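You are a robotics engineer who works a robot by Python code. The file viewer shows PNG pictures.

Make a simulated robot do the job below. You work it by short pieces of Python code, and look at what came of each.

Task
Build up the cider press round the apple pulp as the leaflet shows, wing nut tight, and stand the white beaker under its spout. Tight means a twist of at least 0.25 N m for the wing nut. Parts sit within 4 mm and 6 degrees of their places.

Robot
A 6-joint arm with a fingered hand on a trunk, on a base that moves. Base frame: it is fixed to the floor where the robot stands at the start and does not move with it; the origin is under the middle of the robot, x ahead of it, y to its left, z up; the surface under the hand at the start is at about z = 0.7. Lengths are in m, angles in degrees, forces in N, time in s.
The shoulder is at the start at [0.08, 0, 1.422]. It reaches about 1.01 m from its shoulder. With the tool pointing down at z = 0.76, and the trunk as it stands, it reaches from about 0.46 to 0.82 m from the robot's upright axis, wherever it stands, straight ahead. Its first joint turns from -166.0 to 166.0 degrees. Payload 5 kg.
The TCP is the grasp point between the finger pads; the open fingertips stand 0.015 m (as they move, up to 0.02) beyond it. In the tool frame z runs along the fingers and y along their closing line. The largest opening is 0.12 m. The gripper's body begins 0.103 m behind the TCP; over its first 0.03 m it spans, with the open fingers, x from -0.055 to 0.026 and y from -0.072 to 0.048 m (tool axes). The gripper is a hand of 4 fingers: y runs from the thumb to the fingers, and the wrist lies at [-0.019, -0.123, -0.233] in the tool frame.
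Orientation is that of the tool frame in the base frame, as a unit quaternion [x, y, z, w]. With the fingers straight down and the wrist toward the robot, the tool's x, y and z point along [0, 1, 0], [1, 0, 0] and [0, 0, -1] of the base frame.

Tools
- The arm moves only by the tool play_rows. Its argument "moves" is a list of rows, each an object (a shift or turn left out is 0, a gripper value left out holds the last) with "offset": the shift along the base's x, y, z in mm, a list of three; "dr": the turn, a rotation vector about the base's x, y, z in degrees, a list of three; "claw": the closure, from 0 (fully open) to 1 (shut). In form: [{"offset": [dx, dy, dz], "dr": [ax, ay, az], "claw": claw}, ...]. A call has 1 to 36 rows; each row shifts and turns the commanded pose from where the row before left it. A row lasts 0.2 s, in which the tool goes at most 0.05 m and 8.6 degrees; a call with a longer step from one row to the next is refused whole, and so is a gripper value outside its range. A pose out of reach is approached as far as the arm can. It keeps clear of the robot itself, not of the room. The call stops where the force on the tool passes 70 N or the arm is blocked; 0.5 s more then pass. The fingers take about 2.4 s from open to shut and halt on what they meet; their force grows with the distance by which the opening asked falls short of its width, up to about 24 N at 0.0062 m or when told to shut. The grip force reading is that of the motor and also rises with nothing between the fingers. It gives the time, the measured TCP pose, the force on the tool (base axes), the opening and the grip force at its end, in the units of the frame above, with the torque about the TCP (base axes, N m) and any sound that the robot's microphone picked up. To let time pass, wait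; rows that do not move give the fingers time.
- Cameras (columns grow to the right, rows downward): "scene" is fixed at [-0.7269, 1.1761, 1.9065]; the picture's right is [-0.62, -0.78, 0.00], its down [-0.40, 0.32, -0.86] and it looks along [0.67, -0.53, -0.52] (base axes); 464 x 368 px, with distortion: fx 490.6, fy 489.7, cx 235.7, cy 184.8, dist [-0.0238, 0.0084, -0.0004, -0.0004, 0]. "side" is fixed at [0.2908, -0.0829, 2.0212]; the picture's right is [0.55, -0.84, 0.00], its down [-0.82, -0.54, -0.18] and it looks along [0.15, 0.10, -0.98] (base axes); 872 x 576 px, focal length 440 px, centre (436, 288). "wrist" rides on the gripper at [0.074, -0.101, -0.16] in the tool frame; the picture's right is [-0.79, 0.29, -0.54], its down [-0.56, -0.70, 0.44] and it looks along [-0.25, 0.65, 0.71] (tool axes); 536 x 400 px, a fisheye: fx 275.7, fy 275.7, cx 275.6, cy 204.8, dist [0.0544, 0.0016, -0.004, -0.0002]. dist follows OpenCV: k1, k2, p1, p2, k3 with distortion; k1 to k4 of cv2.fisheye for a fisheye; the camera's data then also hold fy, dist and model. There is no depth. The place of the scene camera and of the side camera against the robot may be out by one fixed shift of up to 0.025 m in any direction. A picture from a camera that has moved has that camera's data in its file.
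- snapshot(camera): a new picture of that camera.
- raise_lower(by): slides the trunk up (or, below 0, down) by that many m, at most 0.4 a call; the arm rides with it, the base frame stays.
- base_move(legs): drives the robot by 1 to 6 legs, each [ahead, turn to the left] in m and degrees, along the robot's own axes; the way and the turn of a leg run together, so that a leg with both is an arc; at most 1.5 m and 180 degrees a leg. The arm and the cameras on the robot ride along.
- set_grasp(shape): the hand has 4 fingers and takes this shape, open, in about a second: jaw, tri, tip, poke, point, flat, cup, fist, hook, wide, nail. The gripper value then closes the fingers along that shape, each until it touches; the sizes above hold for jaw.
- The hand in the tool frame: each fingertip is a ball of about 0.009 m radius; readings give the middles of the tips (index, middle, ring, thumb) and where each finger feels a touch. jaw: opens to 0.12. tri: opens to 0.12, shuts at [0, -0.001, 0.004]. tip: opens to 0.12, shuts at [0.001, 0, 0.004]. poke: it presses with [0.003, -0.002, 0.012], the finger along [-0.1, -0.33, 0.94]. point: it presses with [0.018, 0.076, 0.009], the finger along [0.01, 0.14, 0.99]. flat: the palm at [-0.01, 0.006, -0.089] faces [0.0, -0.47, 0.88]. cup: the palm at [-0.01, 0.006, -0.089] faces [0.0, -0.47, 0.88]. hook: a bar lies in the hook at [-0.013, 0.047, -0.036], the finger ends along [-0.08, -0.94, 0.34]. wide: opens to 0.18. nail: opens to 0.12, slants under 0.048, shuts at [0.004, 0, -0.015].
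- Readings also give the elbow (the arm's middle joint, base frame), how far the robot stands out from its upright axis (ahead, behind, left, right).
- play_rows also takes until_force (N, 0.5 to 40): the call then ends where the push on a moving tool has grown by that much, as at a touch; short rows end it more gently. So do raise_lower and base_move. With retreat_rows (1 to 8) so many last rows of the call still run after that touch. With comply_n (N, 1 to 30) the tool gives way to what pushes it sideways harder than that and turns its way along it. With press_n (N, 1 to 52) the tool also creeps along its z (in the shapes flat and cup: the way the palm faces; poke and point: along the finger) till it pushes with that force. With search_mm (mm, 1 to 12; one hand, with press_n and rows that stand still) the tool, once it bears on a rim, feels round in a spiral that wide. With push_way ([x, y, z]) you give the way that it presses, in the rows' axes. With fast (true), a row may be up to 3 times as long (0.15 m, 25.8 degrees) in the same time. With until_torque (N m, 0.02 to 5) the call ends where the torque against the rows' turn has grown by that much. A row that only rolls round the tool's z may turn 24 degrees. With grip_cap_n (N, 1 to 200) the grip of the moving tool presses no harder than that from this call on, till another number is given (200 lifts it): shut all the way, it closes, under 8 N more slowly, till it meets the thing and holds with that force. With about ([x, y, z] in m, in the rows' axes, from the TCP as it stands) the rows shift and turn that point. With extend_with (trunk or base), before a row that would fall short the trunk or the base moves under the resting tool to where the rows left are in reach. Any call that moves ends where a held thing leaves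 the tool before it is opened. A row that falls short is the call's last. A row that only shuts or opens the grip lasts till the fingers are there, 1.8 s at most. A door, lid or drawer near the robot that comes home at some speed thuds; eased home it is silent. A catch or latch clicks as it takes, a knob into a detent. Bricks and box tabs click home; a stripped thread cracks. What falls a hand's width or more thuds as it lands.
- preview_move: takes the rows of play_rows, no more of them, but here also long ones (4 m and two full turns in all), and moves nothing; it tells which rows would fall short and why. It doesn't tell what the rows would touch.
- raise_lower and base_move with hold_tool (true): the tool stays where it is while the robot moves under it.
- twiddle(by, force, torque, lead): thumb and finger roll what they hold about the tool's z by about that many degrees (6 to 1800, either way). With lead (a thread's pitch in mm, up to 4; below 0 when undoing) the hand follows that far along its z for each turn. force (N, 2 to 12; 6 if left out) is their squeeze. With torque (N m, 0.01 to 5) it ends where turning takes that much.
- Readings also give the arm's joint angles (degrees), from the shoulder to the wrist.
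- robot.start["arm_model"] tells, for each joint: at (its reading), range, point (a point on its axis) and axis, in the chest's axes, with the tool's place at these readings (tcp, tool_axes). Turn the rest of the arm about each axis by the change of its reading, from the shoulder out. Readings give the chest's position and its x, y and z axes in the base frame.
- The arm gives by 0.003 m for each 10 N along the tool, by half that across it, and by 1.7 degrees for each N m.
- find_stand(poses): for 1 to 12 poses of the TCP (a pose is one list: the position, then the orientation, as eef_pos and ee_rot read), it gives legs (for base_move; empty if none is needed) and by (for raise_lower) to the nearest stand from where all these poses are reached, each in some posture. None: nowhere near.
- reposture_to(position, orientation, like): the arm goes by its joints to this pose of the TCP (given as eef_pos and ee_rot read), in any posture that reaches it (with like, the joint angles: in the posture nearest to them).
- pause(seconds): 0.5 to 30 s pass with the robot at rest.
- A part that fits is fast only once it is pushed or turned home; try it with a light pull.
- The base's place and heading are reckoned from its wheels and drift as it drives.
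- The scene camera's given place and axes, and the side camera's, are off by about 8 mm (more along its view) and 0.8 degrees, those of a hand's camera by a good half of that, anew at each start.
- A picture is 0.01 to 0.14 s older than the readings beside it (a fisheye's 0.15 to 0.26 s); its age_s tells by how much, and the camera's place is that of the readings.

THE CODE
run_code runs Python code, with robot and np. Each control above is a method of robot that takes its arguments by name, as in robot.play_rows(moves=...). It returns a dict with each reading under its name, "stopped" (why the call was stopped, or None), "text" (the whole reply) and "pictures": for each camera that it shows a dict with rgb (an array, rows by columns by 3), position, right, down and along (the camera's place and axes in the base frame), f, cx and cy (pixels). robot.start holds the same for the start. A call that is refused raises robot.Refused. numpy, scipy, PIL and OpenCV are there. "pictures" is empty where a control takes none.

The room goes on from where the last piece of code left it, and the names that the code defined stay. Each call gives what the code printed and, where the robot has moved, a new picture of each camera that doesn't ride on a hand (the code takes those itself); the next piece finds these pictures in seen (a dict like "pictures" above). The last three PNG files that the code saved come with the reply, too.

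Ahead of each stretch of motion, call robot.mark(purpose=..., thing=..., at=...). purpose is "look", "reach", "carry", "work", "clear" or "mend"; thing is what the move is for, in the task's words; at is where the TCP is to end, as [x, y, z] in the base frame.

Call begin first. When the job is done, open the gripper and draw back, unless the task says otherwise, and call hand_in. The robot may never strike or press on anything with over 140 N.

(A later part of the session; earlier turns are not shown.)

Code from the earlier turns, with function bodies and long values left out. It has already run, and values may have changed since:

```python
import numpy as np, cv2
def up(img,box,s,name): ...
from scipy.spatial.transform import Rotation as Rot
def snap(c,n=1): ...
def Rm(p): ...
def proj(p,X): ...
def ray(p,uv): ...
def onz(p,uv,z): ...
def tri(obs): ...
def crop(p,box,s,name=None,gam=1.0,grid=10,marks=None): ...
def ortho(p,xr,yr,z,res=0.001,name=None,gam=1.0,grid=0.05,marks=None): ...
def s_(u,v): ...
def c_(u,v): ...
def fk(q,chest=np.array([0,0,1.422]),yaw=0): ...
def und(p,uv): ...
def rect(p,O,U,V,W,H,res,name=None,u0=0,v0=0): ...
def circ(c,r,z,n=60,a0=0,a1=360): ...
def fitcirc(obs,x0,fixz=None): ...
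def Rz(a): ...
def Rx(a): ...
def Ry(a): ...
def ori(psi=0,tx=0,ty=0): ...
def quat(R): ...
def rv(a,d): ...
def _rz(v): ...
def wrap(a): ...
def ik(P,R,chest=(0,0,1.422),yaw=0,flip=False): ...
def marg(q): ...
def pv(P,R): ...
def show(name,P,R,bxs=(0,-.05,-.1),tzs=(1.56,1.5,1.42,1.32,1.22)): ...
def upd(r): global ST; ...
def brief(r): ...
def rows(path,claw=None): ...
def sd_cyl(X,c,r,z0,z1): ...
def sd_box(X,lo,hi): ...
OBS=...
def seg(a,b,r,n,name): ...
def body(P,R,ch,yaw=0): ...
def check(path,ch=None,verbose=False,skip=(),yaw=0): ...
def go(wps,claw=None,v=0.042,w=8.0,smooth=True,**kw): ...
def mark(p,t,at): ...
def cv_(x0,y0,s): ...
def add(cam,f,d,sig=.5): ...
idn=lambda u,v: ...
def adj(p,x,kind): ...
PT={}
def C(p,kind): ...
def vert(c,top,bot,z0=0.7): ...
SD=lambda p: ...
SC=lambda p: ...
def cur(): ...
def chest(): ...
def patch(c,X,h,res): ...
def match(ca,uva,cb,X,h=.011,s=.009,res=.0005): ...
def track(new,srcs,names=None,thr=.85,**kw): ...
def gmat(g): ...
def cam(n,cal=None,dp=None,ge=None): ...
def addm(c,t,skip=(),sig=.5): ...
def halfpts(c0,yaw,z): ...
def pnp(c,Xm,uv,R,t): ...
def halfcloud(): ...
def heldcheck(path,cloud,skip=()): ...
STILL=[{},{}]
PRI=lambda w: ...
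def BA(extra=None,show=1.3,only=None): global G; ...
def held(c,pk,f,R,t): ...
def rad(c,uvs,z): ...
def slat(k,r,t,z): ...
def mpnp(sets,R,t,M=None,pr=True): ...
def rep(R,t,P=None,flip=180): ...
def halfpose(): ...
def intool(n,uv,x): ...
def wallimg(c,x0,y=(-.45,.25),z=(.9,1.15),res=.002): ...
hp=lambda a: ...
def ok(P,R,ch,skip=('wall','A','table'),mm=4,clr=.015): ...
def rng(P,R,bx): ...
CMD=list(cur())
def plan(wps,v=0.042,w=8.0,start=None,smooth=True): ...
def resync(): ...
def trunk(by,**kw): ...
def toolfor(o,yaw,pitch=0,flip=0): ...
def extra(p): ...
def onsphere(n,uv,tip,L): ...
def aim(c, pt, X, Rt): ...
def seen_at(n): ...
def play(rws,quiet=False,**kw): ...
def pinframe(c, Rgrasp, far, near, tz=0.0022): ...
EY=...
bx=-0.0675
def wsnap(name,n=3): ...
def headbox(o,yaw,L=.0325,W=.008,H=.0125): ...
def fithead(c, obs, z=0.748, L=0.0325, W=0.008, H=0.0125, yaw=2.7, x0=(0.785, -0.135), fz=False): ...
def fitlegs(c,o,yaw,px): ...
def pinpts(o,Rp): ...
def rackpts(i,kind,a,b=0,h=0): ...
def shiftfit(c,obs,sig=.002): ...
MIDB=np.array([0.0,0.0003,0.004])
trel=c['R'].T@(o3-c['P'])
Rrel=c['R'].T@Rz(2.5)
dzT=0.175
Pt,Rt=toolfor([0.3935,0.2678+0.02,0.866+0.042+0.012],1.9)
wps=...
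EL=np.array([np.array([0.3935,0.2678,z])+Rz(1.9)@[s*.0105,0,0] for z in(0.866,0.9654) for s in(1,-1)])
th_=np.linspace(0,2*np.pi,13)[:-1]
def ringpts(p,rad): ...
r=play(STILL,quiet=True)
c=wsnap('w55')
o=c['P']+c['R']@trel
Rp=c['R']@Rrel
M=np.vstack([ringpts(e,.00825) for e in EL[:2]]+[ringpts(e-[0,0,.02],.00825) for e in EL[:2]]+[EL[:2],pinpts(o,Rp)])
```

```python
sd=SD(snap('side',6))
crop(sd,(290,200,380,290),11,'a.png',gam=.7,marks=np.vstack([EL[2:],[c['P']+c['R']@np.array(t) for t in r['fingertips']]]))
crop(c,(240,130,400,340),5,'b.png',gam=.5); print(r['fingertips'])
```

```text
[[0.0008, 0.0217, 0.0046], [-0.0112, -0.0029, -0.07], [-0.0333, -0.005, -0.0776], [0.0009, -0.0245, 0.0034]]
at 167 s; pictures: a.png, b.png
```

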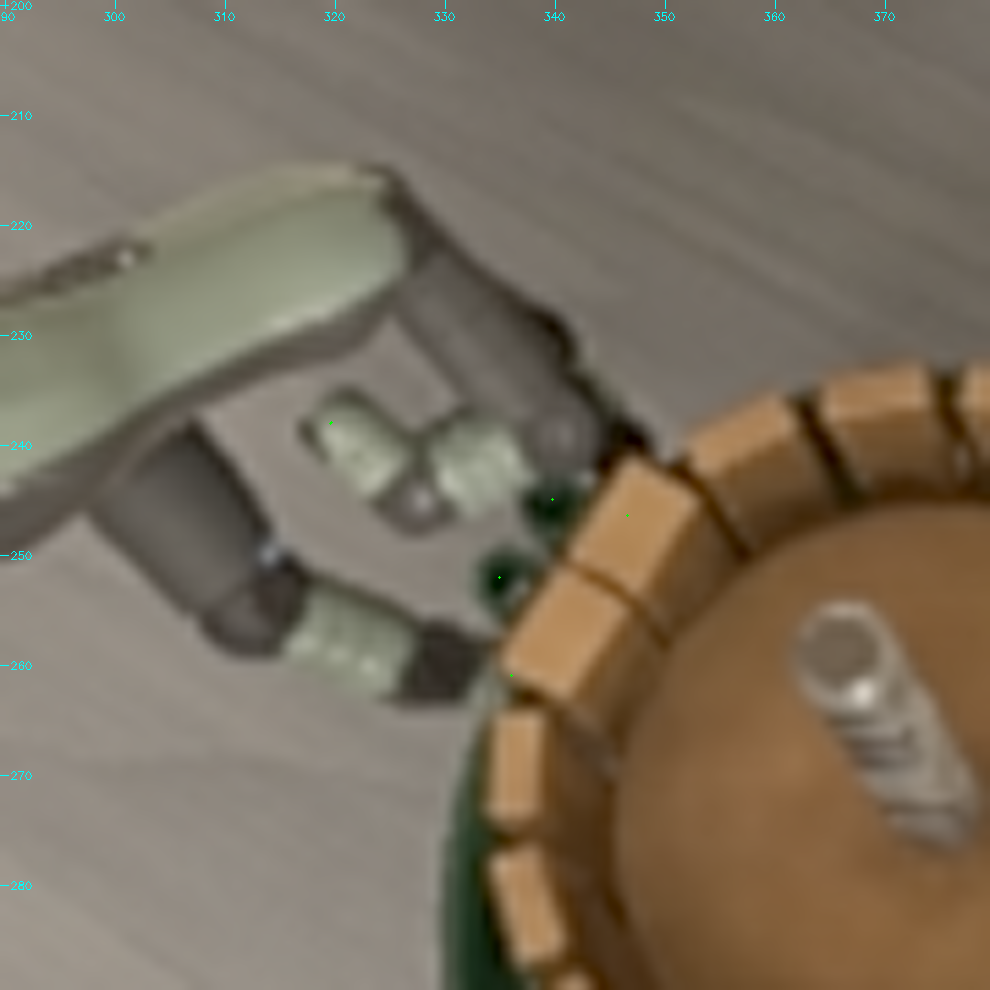

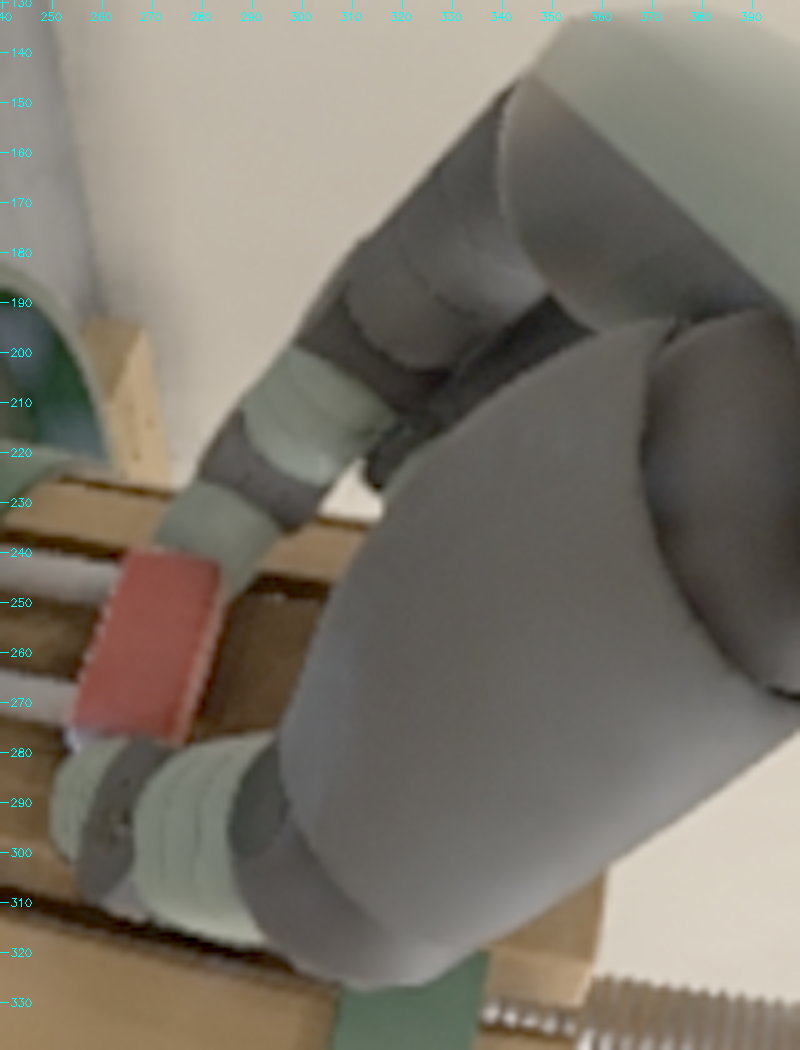

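```python
Pm=(c['P']+c['Pr'])/2
def tool_on_x(cam_,uv,x):
    d=c['R'].T@ray(cam_,uv)[0]; o_=c['R'].T@(cam_['position']-Pm); return o_+d*(x-o_[0])/d[0]
print('tip',tool_on_x(sd,(319.6,238),-.0333))
RPIP=tool_on_x(sd,(340.8,239.3),-.036); RDIP=tool_on_x(sd,(327.3,244.5),-.0345); RMCP=tool_on_x(sd,(327,224),-.036)
print(RPIP,RDIP,RMCP)
def dcyl(X,ctr,r_,h):
    dr=np.hypot(*(X[:2]-ctr[:2]))-r_; dz=max(X[2]-ctr[2],ctr[2]-h-X[2])
    return np.hypot(max(dr,0),max(dz,0))+min(max(dr,dz),0)
def ringclr(P,R):
    pts=[RPIP+(RDIP-RPIP)*t for t in np.linspace(0,1,5)]+[RPIP+(RMCP-RPIP)*t for t in np.linspace(0,1,6)]
    pts+= [p+[.022,0,0.008] for p in pts]
    return min(dcyl(P+R@p,e,.00825,.02) for p in pts for e in EL[2:])-.0105
print('now',ringclr(Pm,c['R']))
for ty in(-50,-55,-58,-60,-63):
    R=ori(1.9,0,ty); ctr=np.array([0.3935,0.2678,0.8785])
    print(ty,[round(ringclr(ctr+[0,0,z]-R@trel,R)*1000,1) for z in(0.036,0.028,0.02,0.01,0)],np.round(ik(ctr+[0,0,.036],R,chest())))
```

```text
tip [-0.0333 -0.0055 -0.078 ]
[-0.036   0.0223 -0.0336] [-0.0345 -0.0074 -0.0537] [-0.036   0.0319 -0.0837]
now -0.006619845469723801
-50 [np.float64(-8.2), np.float64(-8.2), np.float64(-8.2), np.float64(-4.5), np.float64(3.6)] [ -59.   17.    0.   81.  -60. -105.   26.]
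-55 [np.float64(-4.2), np.float64(-4.2), np.float64(-4.2), np.float64(-1.0), np.float64(7.0)] [ -60.   18.    0.   76.  -63. -106.   26.]
-58 [np.float64(-1.8), np.float64(-1.8), np.float64(-1.8), np.float64(1.2), np.float64(9.4)] [ -61.   19.    0.   73.  -65. -106.   26.]
-60 [np.float64(-0.3), np.float64(-0.3), np.float64(-0.3), np.float64(2.9), np.float64(10.6)] [ -61.   20.    0.   71.  -66. -107.   26.]
-63 [np.float64(1.5), np.float64(1.5), np.float64(1.6), np.float64(5.4), np.float64(12.8)] [ -61.   21.    0.   67.  -67. -107.   25.]
at 167 s; pictures: none, as the robot has not moved
```

```python
Rn=Rx(-12)@c['R']
print(np.round(Rn[:,2],3), ik(Pm,Rn,chest()))
ctr=np.array([0.3946,0.2678,0])
def Pof(dy,z,R): return ctr+[0,dy,z]-R@trel
o_now=Pm+c['R']@trel; print(o_now)
Rh_=Rx(-6)@c['R']
pa=[(Pm,c['R']),(Pof(0.0065,0.9142,Rh_),Rh_),(Pof(0.0096,0.9115,Rn),Rn)]
print([round(ringclr(*p)*1000,1) for p in pa]); print(rows(pa))
mark('work','pin',Pof(0,0.878,Rn))
r=play(rows(pa)+STILL)
c=wsnap('w56'); o=c['P']+c['R']@trel; Rp=c['R']@Rrel; print(o,c['Pr']+c['R']@trel,pinpts(o,Rp)[4:])
M=np.vstack([ringpts(e,.00825) for e in EL[:2]]+[ringpts(e-[0,0,.02],.00825) for e in EL[:2]]+[EL[:2],pinpts(o,Rp)])
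crop(c,(185,215,295,295),9,'b.png',gam=.6,marks=M);
```

```text
[ 0.02  -0.882 -0.47 ] [ -60.9694   21.9753    0.       66.9187  -66.3857 -107.2678   26.1991]
[0.3942 0.2693 0.9154]
[np.float64(-6.6), np.float64(2.8), np.float64(9.4)]
[{'offset': [0.4171216041761183, 4.846933999296532, -1.477443837965997], 'dr': [-6.000000000000001, -1.5128508915501043e-15, -1.898254801052389e-15]}, {'offset': [0.0, 2.924020139465522, -2.9317123178286275], 'dr': [-5.9999999999999964, -1.775113409057443e-15, -1.7205077648846368e-15]}]
t 168.5 stop: None P [0.3944 0.2772 0.9103] zax [ 0.0283 -0.8848 -0.4651] yax [0.9996 0.0293 0.005 ] F [0.3, -0.7, -0.5] T [0.02, 0.0, -0.01] w 0.0258 g 6.6 chest 1.4502
    mean force: [-0.42, 0.13, -0.59]
    touch: [[0.0014, 0.0163, 0.0049], -, -, [0.0002, -0.0177, 0.0035]]
    joint angles: [-61.6, 22.9, 0.0, 64.3, -66.3, -106.8, 27.9]
    joints allow a turn about the tool's z of: [30.0, -90.0]
    off cmd mm [-1.  -1.7  0.2] deg [-0.2 -0.3  0.4]
[0.3939 0.2761 0.911 ] [0.3935 0.2751 0.9121] [[0.4038 0.2677 0.8702]
 [0.382  0.267  0.8703]]
at 169 s; pictures: scene, side, b.png
```

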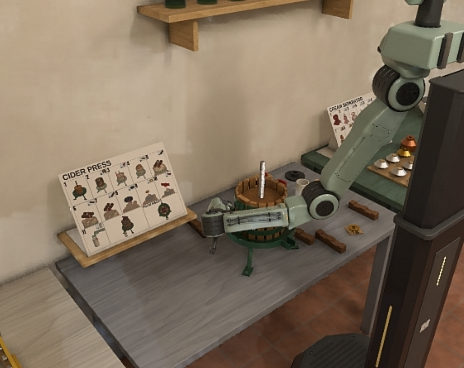

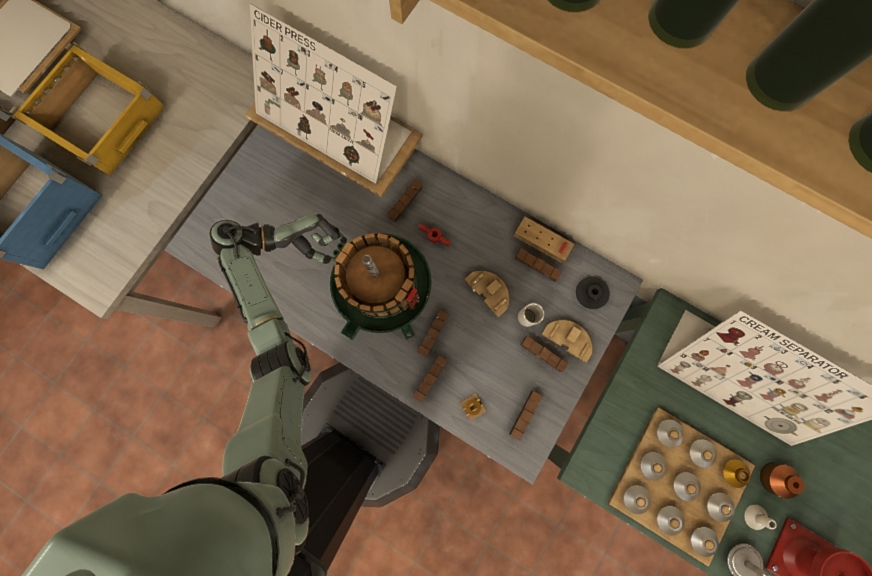

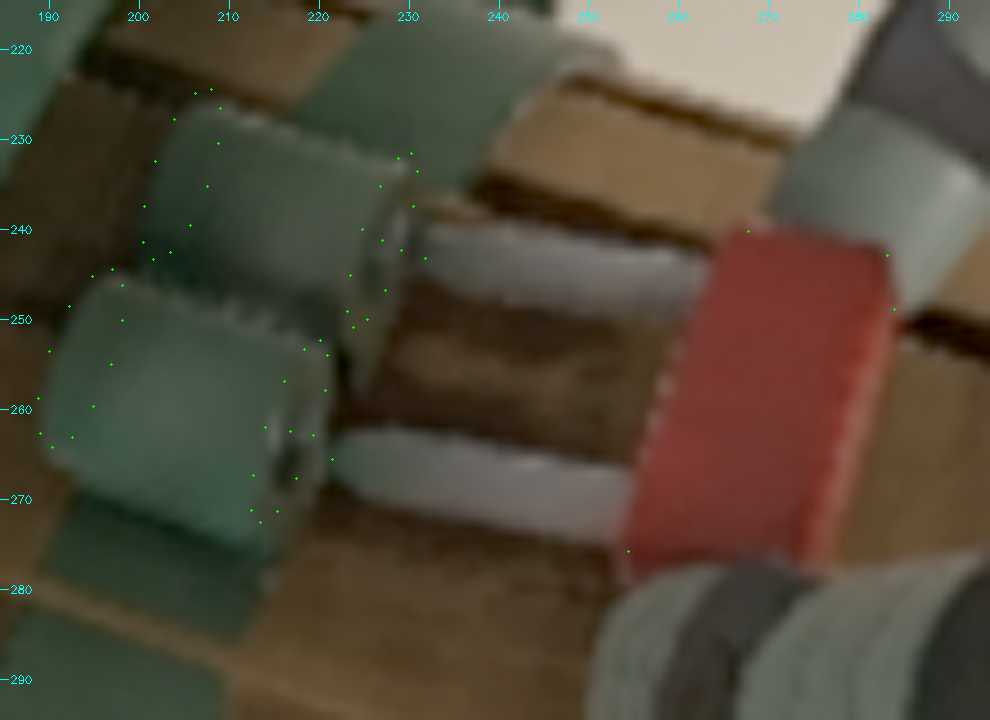

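```python
rw=[{'offset':[0,-0.2,-4]}]*3+[{'offset':[0,-2.1,-3.7]}]*3+[{'offset':[0,0,-3.7]}]*3
r=play(rw,until_force=7)
r=play(STILL,quiet=True)
c=wsnap('w57'); o=c['P']+c['R']@trel; print(o,c['Pr']+c['R']@trel,r.get('touch'),r['ft_force'])
crop(c,(210,215,320,305),9,'b.png',gam=.6);
```

```text
t 170.8 stop: None P [0.395  0.2712 0.8765] zax [ 0.0268 -0.8848 -0.4651] yax [0.9996 0.0269 0.0065] F [-3.1, 1.7, 6.3] T [-0.03, 0.05, -0.12] w 0.0261 g 12.7 chest 1.4487
    touch: [[0.0007, 0.0148, 0.0059], -, -, [-0.0032, -0.0208, 0.0061]]
    joint angles: [-61.2, 23.5, 0.0, 57.8, -64.9, -104.1, 33.4]
    joints allow a turn about the tool's z of: [20.0, -120.0]
    off cmd mm [-0.4 -0.8  0.6] deg [-0.2 -0.4  0.3]
[0.3939 0.2712 0.8776] [0.394  0.2688 0.8783] [[0.0011, 0.0143, 0.0047], None, None, [-0.003, -0.02, 0.0055]] [-2.5, -1.1, 7.2]
at 171 s; pictures: scene, side, b.png
```

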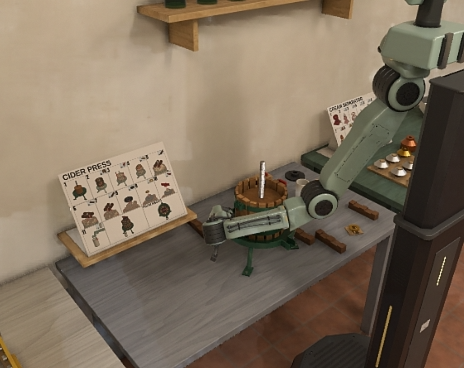

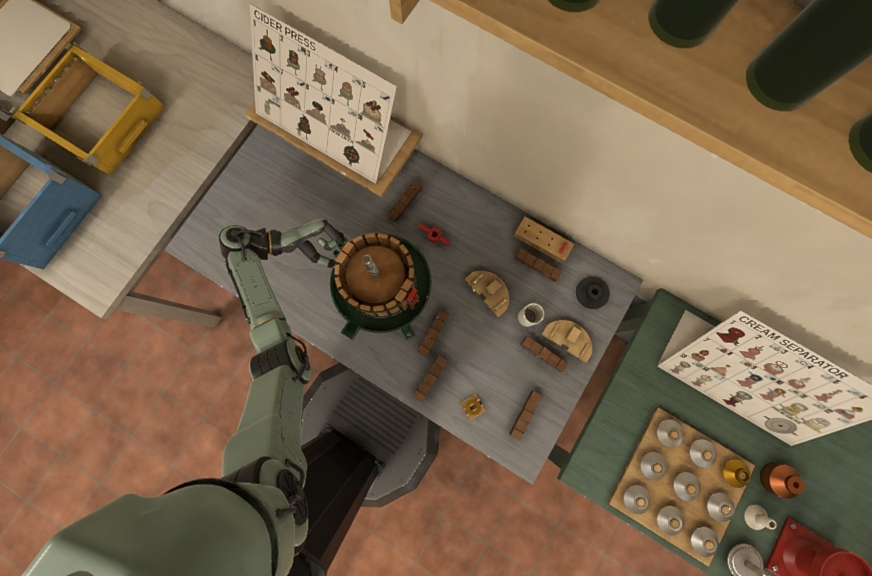

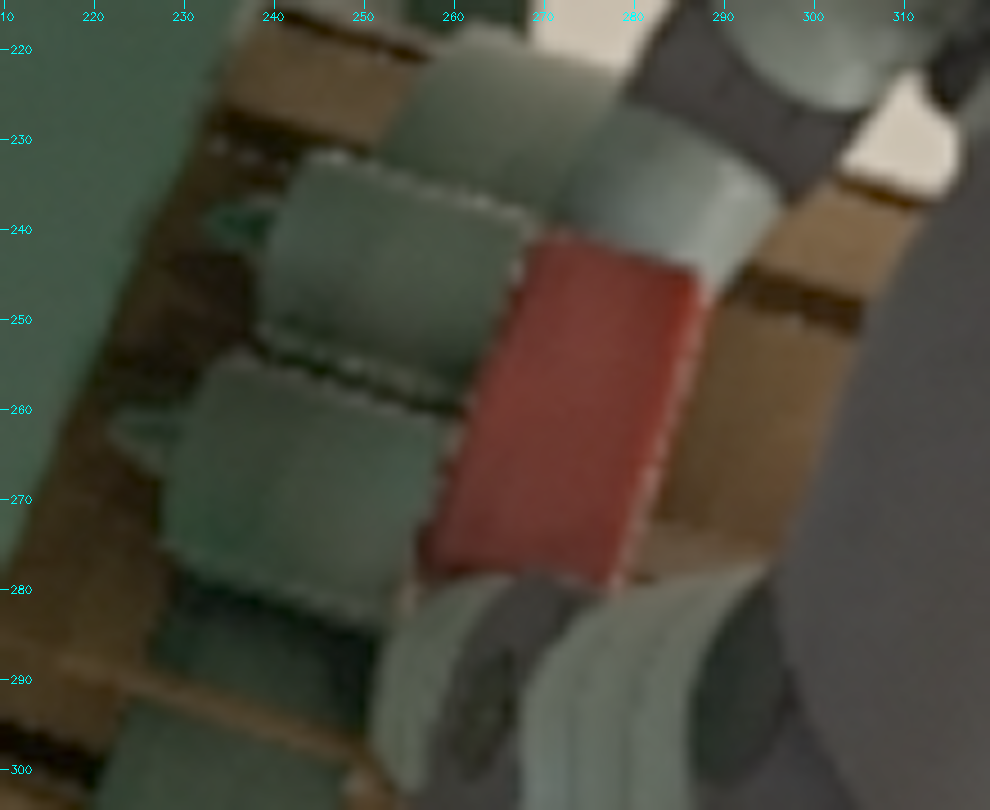

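```python
Rk=ori(2.5,-0.5,-10); dzT=-0.195
Pa=np.array([0.779,-0.214,0.785])
wps=[(CMD[0]+[0,0.04,0.008],CMD[1],0.018),(np.array([0.43,0.32,0.99]),ori(2,0,-45)),(np.array([0.485,0.22,1.06]),ori(2,0,-32)),(np.array([0.53,0.07,1.07]),ori(2,0,-22)),(np.array([0.65,-0.11,1.03]),ori(2,-1,-14)),(Pa-[0,0,dzT],Rk)]
pa=plan(wps); check(pa,verbose=True)
check([(Pa,Rk),(np.array([0.789,-0.215,0.749]),Rk)],chest()+[0,0,dzT],verbose=True)
```

```text
0 [0.3954 0.272  0.8759] [ -61.   24.    0.   58.  -65. -104.   33.] m11
1 [0.3954 0.2762 0.8767] [ -61.   24.    0.   57.  -64. -104.   34.] m11
2 [0.3954 0.289  0.8793] [ -62.   26.    0.   54.  -64. -105.   35.] m10
3 [0.3974 0.3037 0.8884] [ -62.   28.    0.   53.  -64. -105.   35.] m10
4 [0.4046 0.3126 0.9119] [ -62.   27.    0.   61.  -63. -106.   31.] m9
5 [0.4161 0.3168 0.9472] [ -60.   26.    0.   72.  -61. -106.   26.] m9
6 [0.4295 0.3123 0.9818] [ -58.   25.    0.   82.  -59. -107.   21.] m8
7 [0.4449 0.2922 1.0083] [ -54.   23.    0.   91.  -57. -107.   16.] m8
8 [0.4614 0.2629 1.03  ] [ -50.   22.    0.   99.  -54. -107.   12.] m8
9 [0.4773 0.2315 1.0484] [ -45.   21.    0.  105.  -50. -106.    7.] m9
10 [0.4912 0.1966 1.0596] [ -39.   20.    0.  111.  -46. -106.    4.] m9
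11 [0.5034 0.1588 1.0641] [ -34.   18.    0.  115.  -41. -105.    1.] m10
12 [0.515  0.1201 1.0667] [ -27.   17.    0.  118.  -36. -103.   -2.] m12
13 [0.5284 0.0824 1.0675] [ -21.   17.    0.  119.  -30. -102.   -5.] m13
14 [0.5464 0.047  1.0641] [ -14.   17.    0.  119.  -25. -100.   -7.] m15
15 [0.5677 0.0135 1.0574] [ -9.  18.   0. 116. -20. -96.  -9.] m19
16 [ 0.5898 -0.0197  1.0501] [ -3.  20.   0. 112. -15. -93. -11.] m22
17 [ 0.6119 -0.0528  1.0427] [  2.  22.   0. 108. -11. -90. -13.] m25
18 [ 0.6345 -0.0853  1.0351] [  6.  24.   0. 102.  -7. -87. -15.] m28
19 [ 0.6597 -0.1151  1.026 ] [  9.  27.   0.  95.  -4. -83. -17.] m32
20 [ 0.6884 -0.141   1.0151] [ 12.  31.   0.  87.  -1. -78. -18.] m37
21 [ 0.7186 -0.1653  1.0034] [ 14.  36.   0.  77.   1. -73. -20.] m42
22 [ 0.7488 -0.1897  0.9917] [ 16.  41.   0.  65.   3. -67. -22.] m48
23 [ 0.7715 -0.2079  0.9829] [ 17.  46.   0.  53.   5. -61. -24.] m51
24 [ 0.779 -0.214  0.98 ] [ 17.  48.   0.  49.   5. -59. -24.] m47
rows 24 joint margin (np.float64(8.0), 7, array([ -54.,   23.,    0.,   91.,  -57., -107.,   16.])) elbow (np.float64(0.176), np.float64(0.174), 0) {'tray': (0.035, 'pip', 0), 'wall': (0.003, 'pip', 24), 'basket': (0.042, 'pip', 0)}
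0 [ 0.779 -0.214  0.785] [ 17.  48.   0.  49.   5. -59. -24.] m47
1 [ 0.789 -0.215  0.749] [ 17.  52.   0.  36.   6. -49. -25.] m34
rows 1 joint margin (np.float64(33.8), 1, array([ 17.,  52.,   0.,  36.,   6., -49., -25.])) elbow (np.float64(0.395), np.float64(-0.099), 0) {'wall': (-0.007, 'pip', 1)}
at 171 s; pictures: none, as the robot has not moved
```

```python
mark('clear','pin',wps[0][0])
rw=rows(pa)
r=play([{'offset':[0,0,1.5],'claw':0.68}]+rw[:3]); CMD[0]=CMD[0]
cq=wsnap('w58',1)
if not r['stopped']:
    mark('reach','pin',[0.789,-0.215,0.75])
    rw2=rw[3:]; rw2[3]['claw']=0.70; rw2[0]['offset'][2]-=1.5
    r=play(rw2)
    if not r['stopped']:
        trunk(dzT); play(STILL,quiet=True)
        c=wsnap('w59'); print(c['P'],c['Pr'])
        crop(c,(180,190,300,320),8,'b.png',gam=.7,marks=[rackpts(4,'c',a,b,h) for a in(1,-1) for b in(1,-1) for h in(0,1)])
crop(cq,(190,200,320,330),6,'a.png',gam=.6);
```

```text
t 172.7 stop: None P [0.3985 0.3032 0.8882] zax [ 0.0224 -0.8762 -0.4814] yax [0.9997 0.0235 0.0038] F [0.0, -0.1, -0.1] T [0.0, 0.02, -0.02] w 0.0366 g 0.0 chest 1.4499
    joint angles: [-62.3, 28.0, 0.0, 53.1, -63.6, -104.8, 34.9]
    joints allow a turn about the tool's z of: [20.0, -120.0]
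    off cmd mm [ 1.1 -0.5 -1.7] deg [-0.2 -0.3  0. ]
t 177.4 stop: None P [ 0.7797 -0.2148  0.9766] zax [ 0.0131 -0.173  -0.9848] yax [0.9991 0.0411 0.006 ] F [0.1, -0.3, -0.1] T [0.02, 0.0, 0.02] w 0.036 g 0.2 chest 1.4499
    joint angles: [17.4, 48.5, 0.0, 47.9, 5.0, -58.2, -24.3]
    joints allow a turn about the tool's z of: [70.0, -20.0]
    off cmd mm [ 0.7 -0.8 -3.4] deg [ 0.   0.2 -0.1]
t 180.1 stop: None P [ 0.779  -0.216   0.7828] zax [ 0.0145 -0.1744 -0.9846] yax [0.9991 0.0412 0.0074] F [0.1, 0.4, 0.0] T [-0.02, -0.02, 0.05] w 0.036 g 0.1 chest 1.2525
    joint angles: [17.4, 48.4, 0.0, 48.4, 4.9, -58.4, -24.3]
    off cmd mm [ 0.  -2.  -2.2]
[ 0.7796 -0.2147  0.7819] [ 0.7796 -0.2142  0.7825]
at 181 s; pictures: scene, side, b.png, a.png
```

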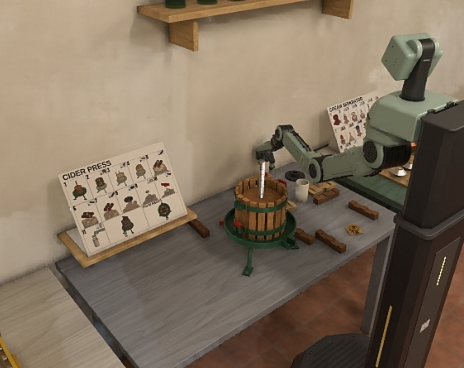

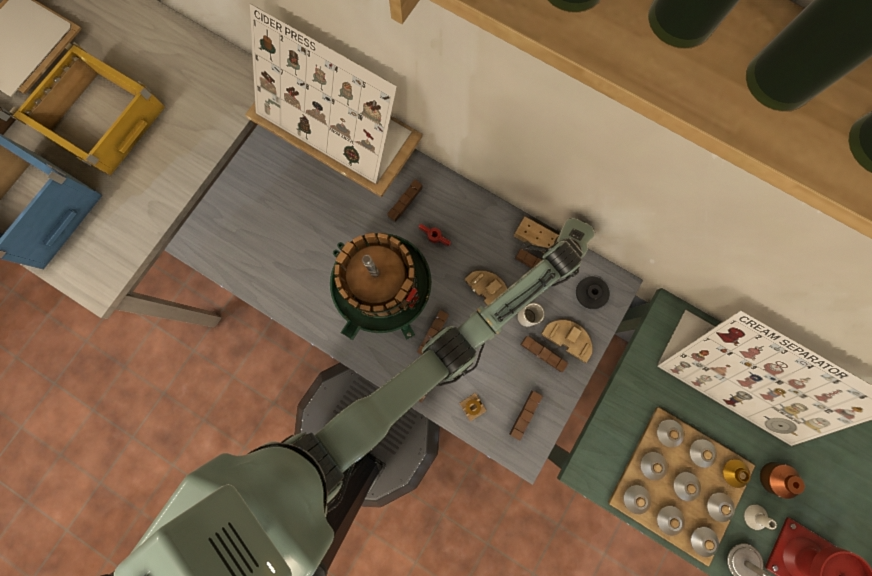

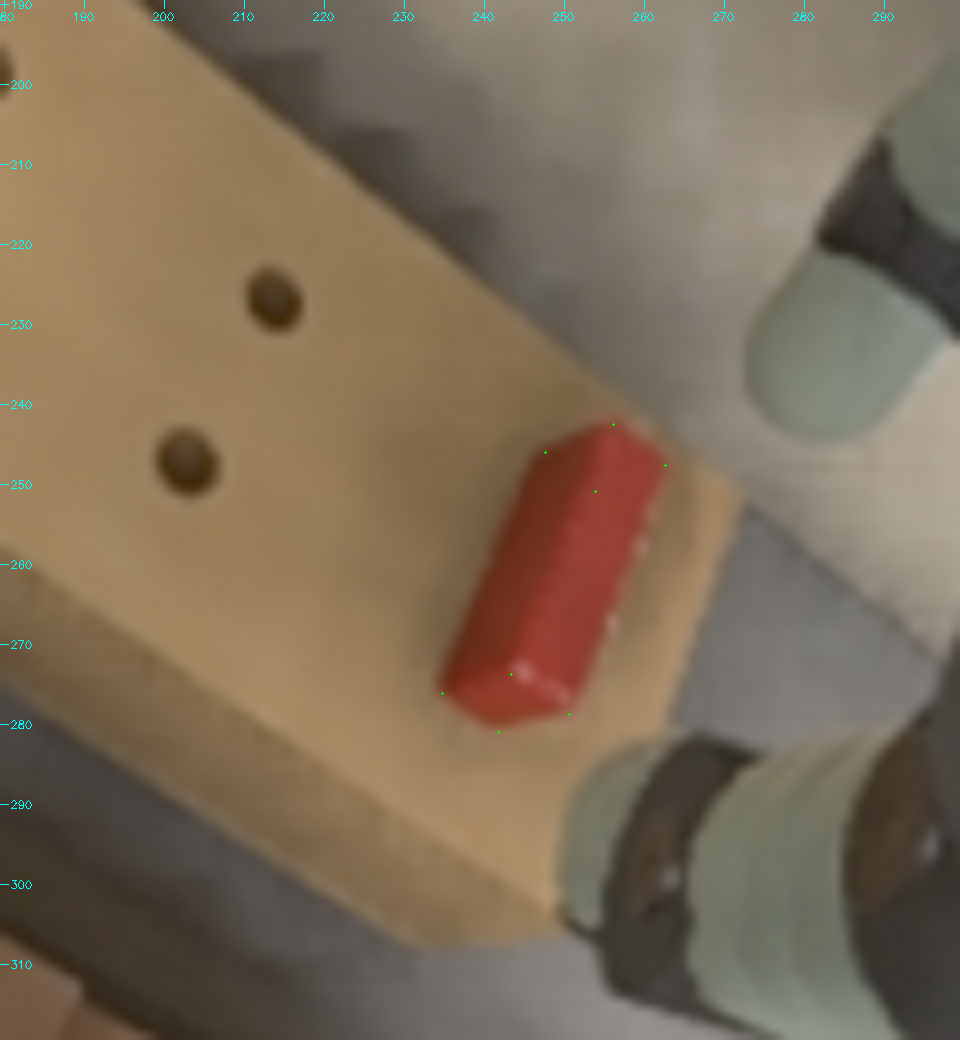

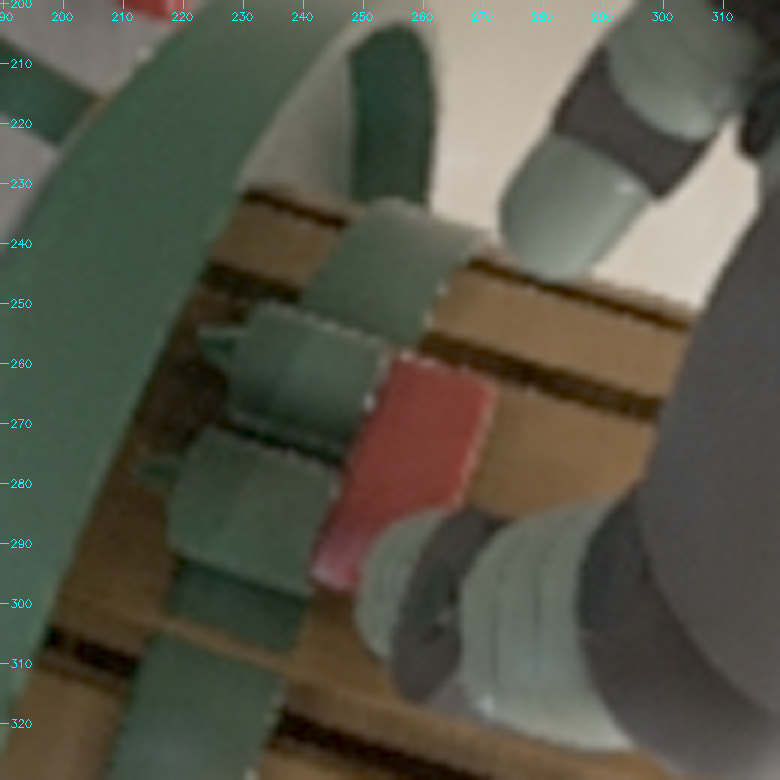

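```python
o4,y4=fithead(c,[(1,1,0,256.2,241.5),(1,-1,0,262.8,247),(1,1,1,247,245.5),(-1,1,1,234.5,275.5),(-1,-1,1,241.5,280.5),(-1,-1,0,251,278)],x0=(0.789,-0.215))
Rk=ori(2.5,-0.5,-10)
Pc,Rc=aim(c,MIDB,o4+[-0.0015,0,0.0115],Rk); print(Pc)
r=play(rows(plan([(Pc,Rc)],v=0.011))+STILL)
c=wsnap('w60'); print(c['P'],c['Pr'])
crop(c,(230,210,310,310),10,'b.png',gam=.8,marks=headbox(o4,y4));
```

```text
[ 0.7895 -0.2151  2.6731] [-0.2  0.3 -0.4 -0.1  0.5 -0.2  0.3  0.   0.3 -0.2 -0.4  0.1 -0. ]
[ 0.787  -0.2137  0.7665]
t 181.8 stop: None P [ 0.7875 -0.2154  0.7634] zax [ 0.0208 -0.1686 -0.9855] yax [0.9987 0.0501 0.0125] F [0.2, -0.1, 0.3] T [0.01, 0.0, 0.0] w 0.036 g 0.1 chest 1.2528
    mean force: [-0.06, 0.11, 0.06]
    joint angles: [17.4, 50.6, 0.0, 41.1, 6.1, -53.3, -25.4]
    joints allow a turn about the tool's z of: [60.0, -20.0]
    off cmd mm [ 0.5 -1.7 -3.1] deg [ 0.1 -0.2  0.2]
[ 0.7886 -0.2136  0.7644] [ 0.7875 -0.2154  0.7634]
at 182 s; pictures: scene, side, b.png
```

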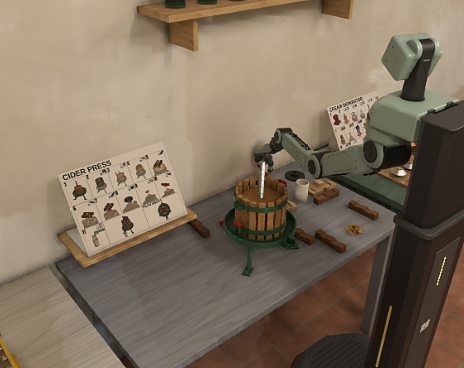

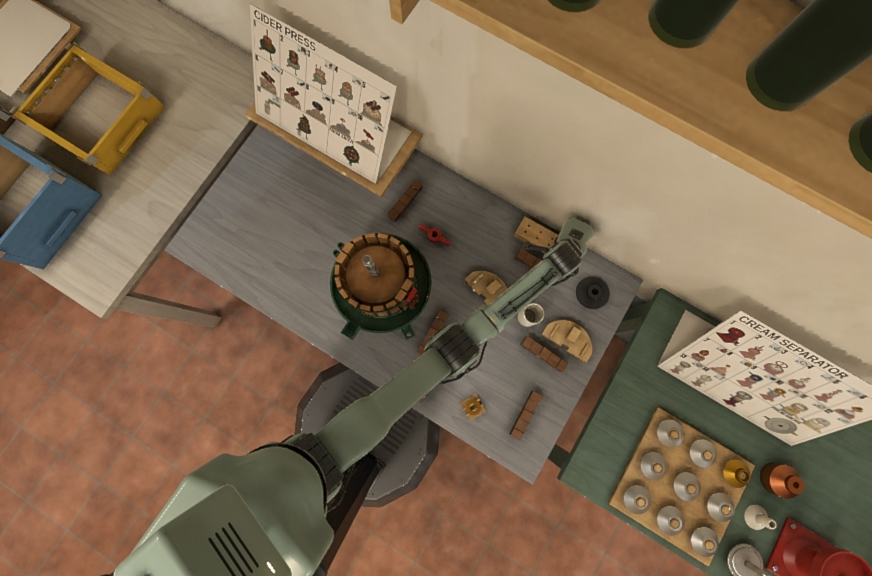

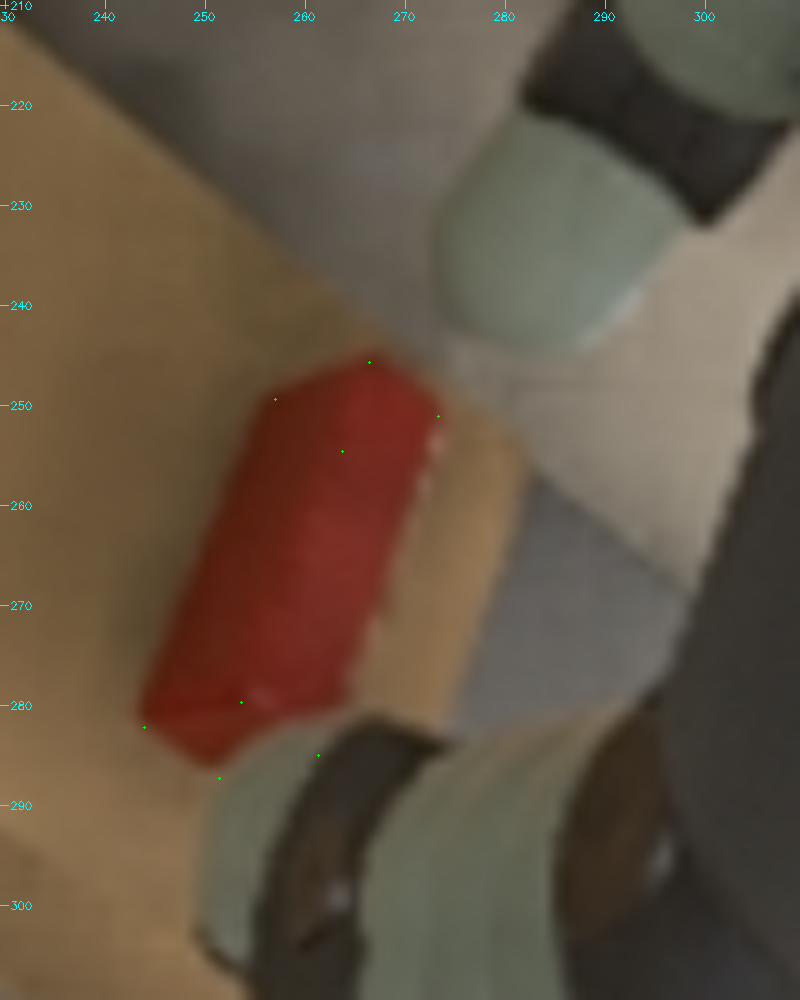

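```python
r=play([{'offset':[1.3,0.3,-3]},{'offset':[0,0,-4]},{'offset':[0,0,-4]},{'offset':[0,0,-3]}],until_force=2.5)
r=play(STILL,quiet=True)
c=wsnap('w61'); print(c['P'],c['Pr'],r.get('touch'),r['ft_force'])
crop(c,(230,210,310,310),10,'b.png',gam=.8);
```

```text
t 183.1 stop: None P [ 0.7886 -0.2136  0.7499] zax [ 0.0208 -0.1686 -0.9855] yax [0.9987 0.0501 0.0125] F [-0.1, -0.2, 0.4] T [-0.02, -0.02, 0.0] w 0.036 g 0.1 chest 1.2528
    joint angles: [17.3, 51.5, 0.0, 36.7, 6.3, -49.9, -25.7]
    joints allow a turn about the tool's z of: [50.0, -10.0]
    off cmd mm [ 0.3 -0.1 -2.6] deg [ 0.1 -0.2  0.2]
[ 0.7886 -0.2137  0.7481] [ 0.7886 -0.2137  0.75  ] None [0.0, 0.8, 0.4]
at 184 s; pictures: scene, side, b.png
```

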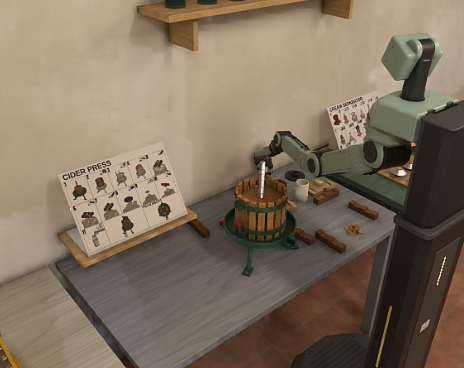

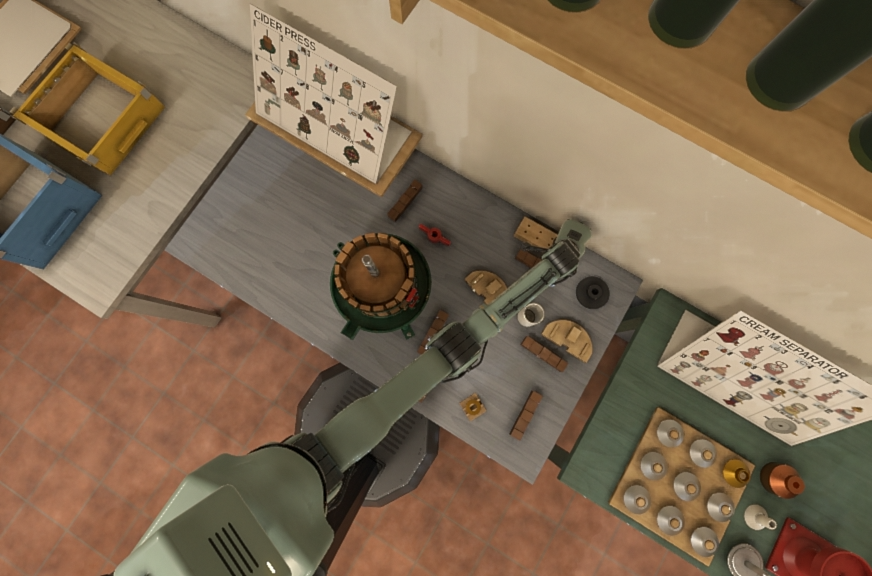

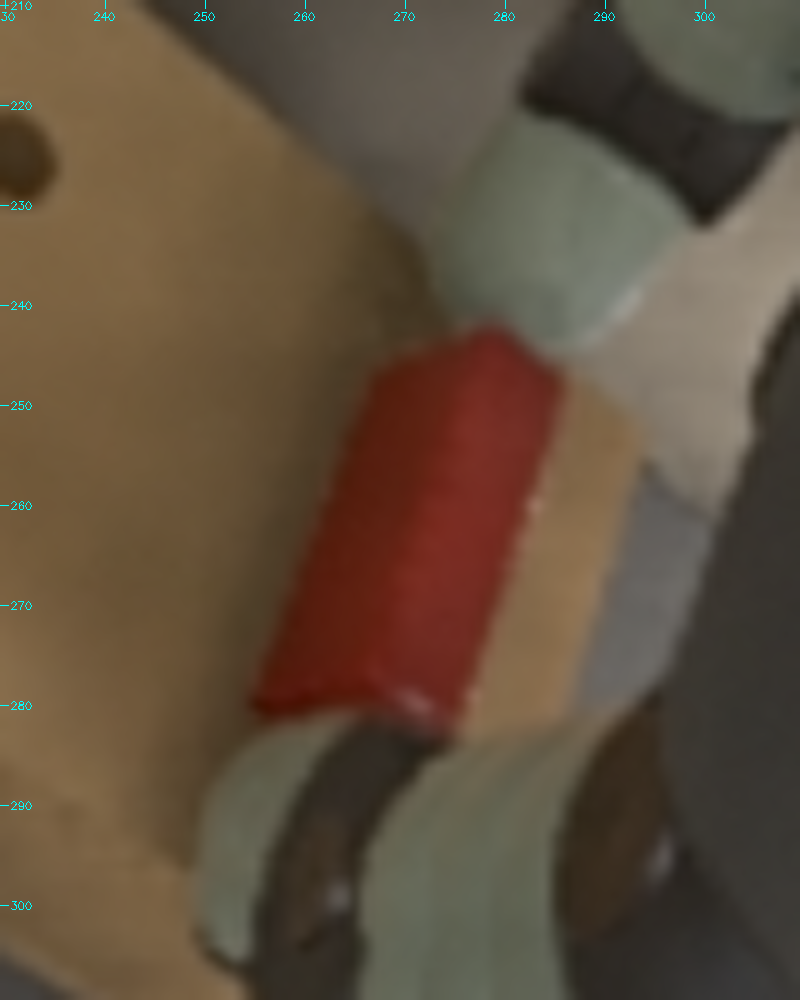

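```python
r=play([{'claw':1.0},{}],grip_cap_n=14)
c=wsnap('w62'); print(c['P'],c['Pr'])
crop(c,(230,210,310,310),10,'b.png',gam=.8)
for ps in (1.5,91.5,-88.5,181.5):
  for nm_,P_ in [('b1',(0.576,-0.102,0.738)),('b2',(0.585,-0.369,0.738)),('front',(0.345,0.158,0.99)),('back',(0.445,0.161,0.99)),('fronthi',(0.335,0.158,1.03))]:
    print(ps,nm_,rng(P_,ori(ps),bx),end=' | ')
  print()
```

```text
t 184.9 stop: None P [ 0.7893 -0.2138  0.75  ] zax [ 0.0208 -0.1686 -0.9855] yax [0.9987 0.0501 0.0125] F [0.8, -0.1, 1.6] T [0.01, 0.07, 0.0] w 0.0285 g 10.7 chest 1.2528
    mean force: [0.05, 0.07, 0.74]
    touch: [[0.0013, 0.0152, 0.0048], -, -, [0.0018, -0.023, 0.0093]]
    joint angles: [17.3, 51.5, 0.0, 36.8, 6.2, -50.0, -25.7]
    joints allow a turn about the tool's z of: [50.0, -10.0]
    off cmd mm [ 1.  -0.3 -2.5] deg [ 0.1 -0.2  0.2]
[ 0.7882 -0.2122  0.7504] [ 0.7893 -0.2138  0.75  ]
1.5 b1 1.04-1.56 | 1.5 b2 1.00-1.42 | 1.5 front 1.42-1.56 | 1.5 back 1.36-1.56 | 1.5 fronthi 1.48-1.56 | 
91.5 b1 1.26-1.36 | 91.5 b2    --     | 91.5 front 1.50-1.56 | 91.5 back 1.48-1.56 | 91.5 fronthi 1.54-1.56 | 
-88.5 b1 1.46-1.48 | -88.5 b2 1.02-1.40 | -88.5 front    --     | -88.5 back    --     | -88.5 fronthi    --     | 
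181.5 b1    --     | 181.5 b2    --     | 181.5 front    --     | 181.5 back    --     | 181.5 fronthi    --     |
at 185 s; pictures: scene, side, b.png
```

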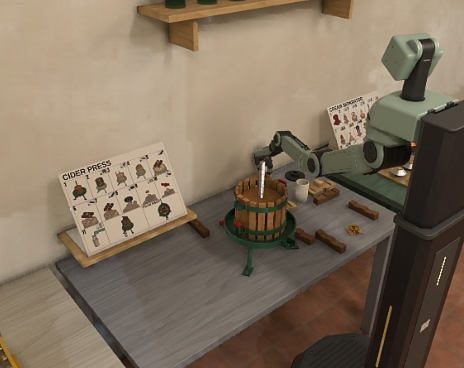

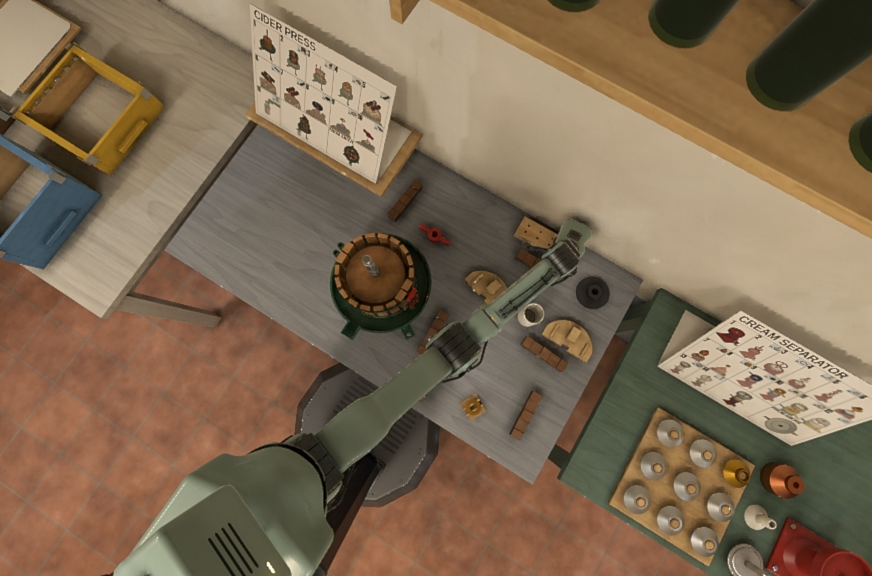

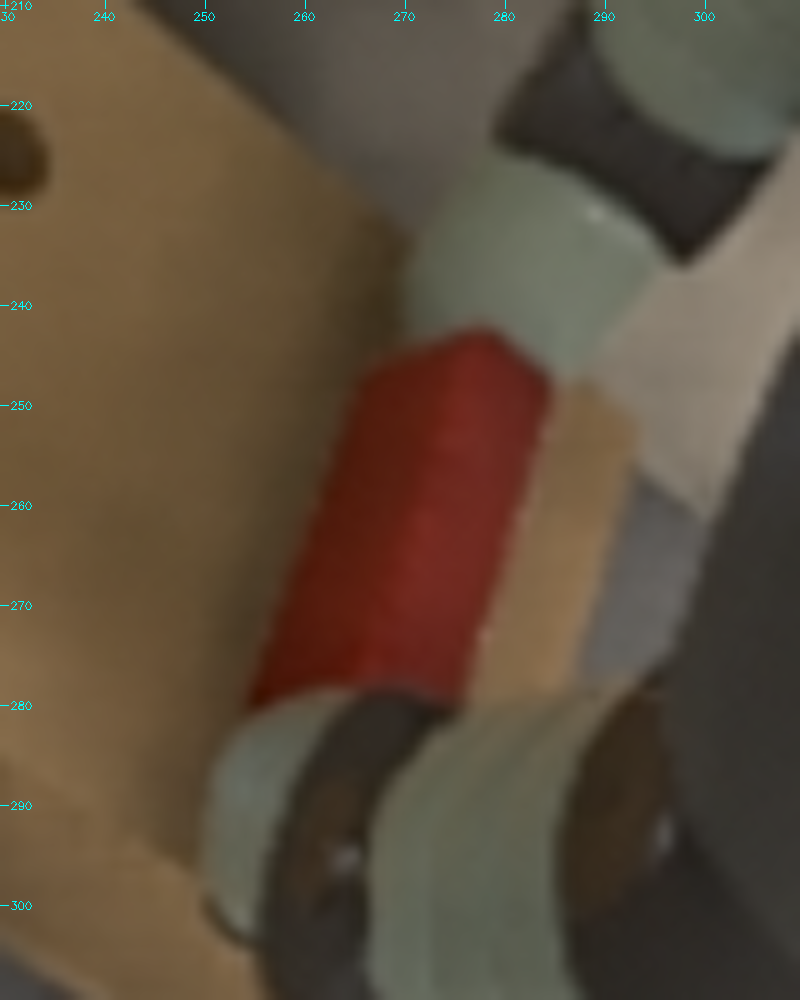

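```python
o4,y4=fithead(c,[(1,1,0,278,242),(1,-1,0,284.8,247.8),(1,1,1,266.3,246.5),(-1,1,1,254.2,280)],x0=(0.789,-0.215),yaw=2.6)
trel=c['R'].T@(o4-c['P']); Rrel=c['R'].T@Rz(y4); print(trel)
dzT=0.24
Pt,Rt=toolfor([0.3935,0.2678,0.9654+0.042+0.012],1.9)
st=(CMD[0]+[0,0,dzT],CMD[1])
wps=[(np.array([0.63,-0.06,1.045]),Rt),(np.array([0.51,0.10,1.06]),Rt),(np.array([0.47,0.235,1.05]),Rt),(Pt+[0.022,0.006,0.008],Rt,0.03),(Pt,Rt,0.015)]
pa=plan(wps,start=st); check(pa,chest()+[0,0,dzT])
PH=np.array([trel+Rrel@v for v in [(.011,0,-.042),(-.011,0,-.042)]])
print(min((f(np.array([P+R@p for P,R in pa for p in PH])).min(),n) for n,f in OBS.items()))
```

```text
[ 0.7881 -0.2135  2.5274] [-0.5  0.1 -0.3 -0.   0.9 -0.4 -0.1  0.3 -0.1]
[-0.0009 -0.0002  0.0026]
rows 20 joint margin (np.float64(15.1), 20, array([ -48.,    6.,    0.,  119.,  -33., -100.,   29.])) elbow (np.float64(0.133), np.float64(0.058), 20) {'wall': (-0.006, 'pip', 0)}
(np.float64(0.011562355079480044), 'basket')
at 185 s; pictures: none, as the robot has not moved
```

```python
mark('carry','pin',Pt+[0,0,-0.04])
r=trunk(dzT)
if not r['stopped'] and r['grip_width']>0.025 and abs(r['ft_force'][2])<2:
    r=play(rows(plan(wps))+STILL)
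c=wsnap('w63'); o=c['P']+c['R']@trel; Rp=c['R']@Rrel; print(o,c['Pr'],Rot.from_matrix(Rp).as_euler('xyz',degrees=True))
M=np.vstack([EL[2:],pinpts(o,Rp)])
crop(c,(0,0,536,400),2,'a.png',gam=.7,grid=50)
crop(c,(200,225,300,315),10,'b.png',gam=.6,marks=M);
```

```text
t 188.6 stop: None P [ 0.79   -0.2141  0.989 ] zax [ 0.0208 -0.1686 -0.9855] yax [0.9987 0.0501 0.0125] F [-0.4, -0.7, -0.9] T [0.02, 0.01, -0.01] w 0.0277 g 13.8 chest 1.4946
    touch: [[0.0016, 0.0162, 0.0051], -, -, [0.0002, -0.0186, 0.0044]]
    joint angles: [17.3, 51.4, 0.0, 36.7, 6.2, -49.7, -25.7]
    off cmd mm [ 1.7 -0.6 -3.5]
t 193.1 stop: None P [0.3946 0.2701 1.0185] zax [ 0.0196 -0.1716 -0.985 ] yax [0.9993 0.0361 0.0136] F [0.8, 0.6, 0.1] T [0.02, -0.04, 0.01] w 0.0264 g 14.2 chest 1.4946
    mean force: [-0.18, 0.14, -0.69]
    touch: [[0.0009, 0.0157, 0.005], -, -, [-0.0006, -0.0179, 0.0039]]
    joint angles: [-47.9, 5.4, 0.0, 118.5, -32.7, -99.1, 29.8]
    joints allow a turn about the tool's z of: [30.0, -100.0]
    off cmd mm [ 1.   1.  -3.3] deg [-0.2 -0.1 -0.1]
[0.3945 0.2697 1.0171] [0.3946 0.2701 1.0185] [ 0.0316 -0.168   1.9085]
at 193 s; pictures: scene, side, a.png, b.png
```

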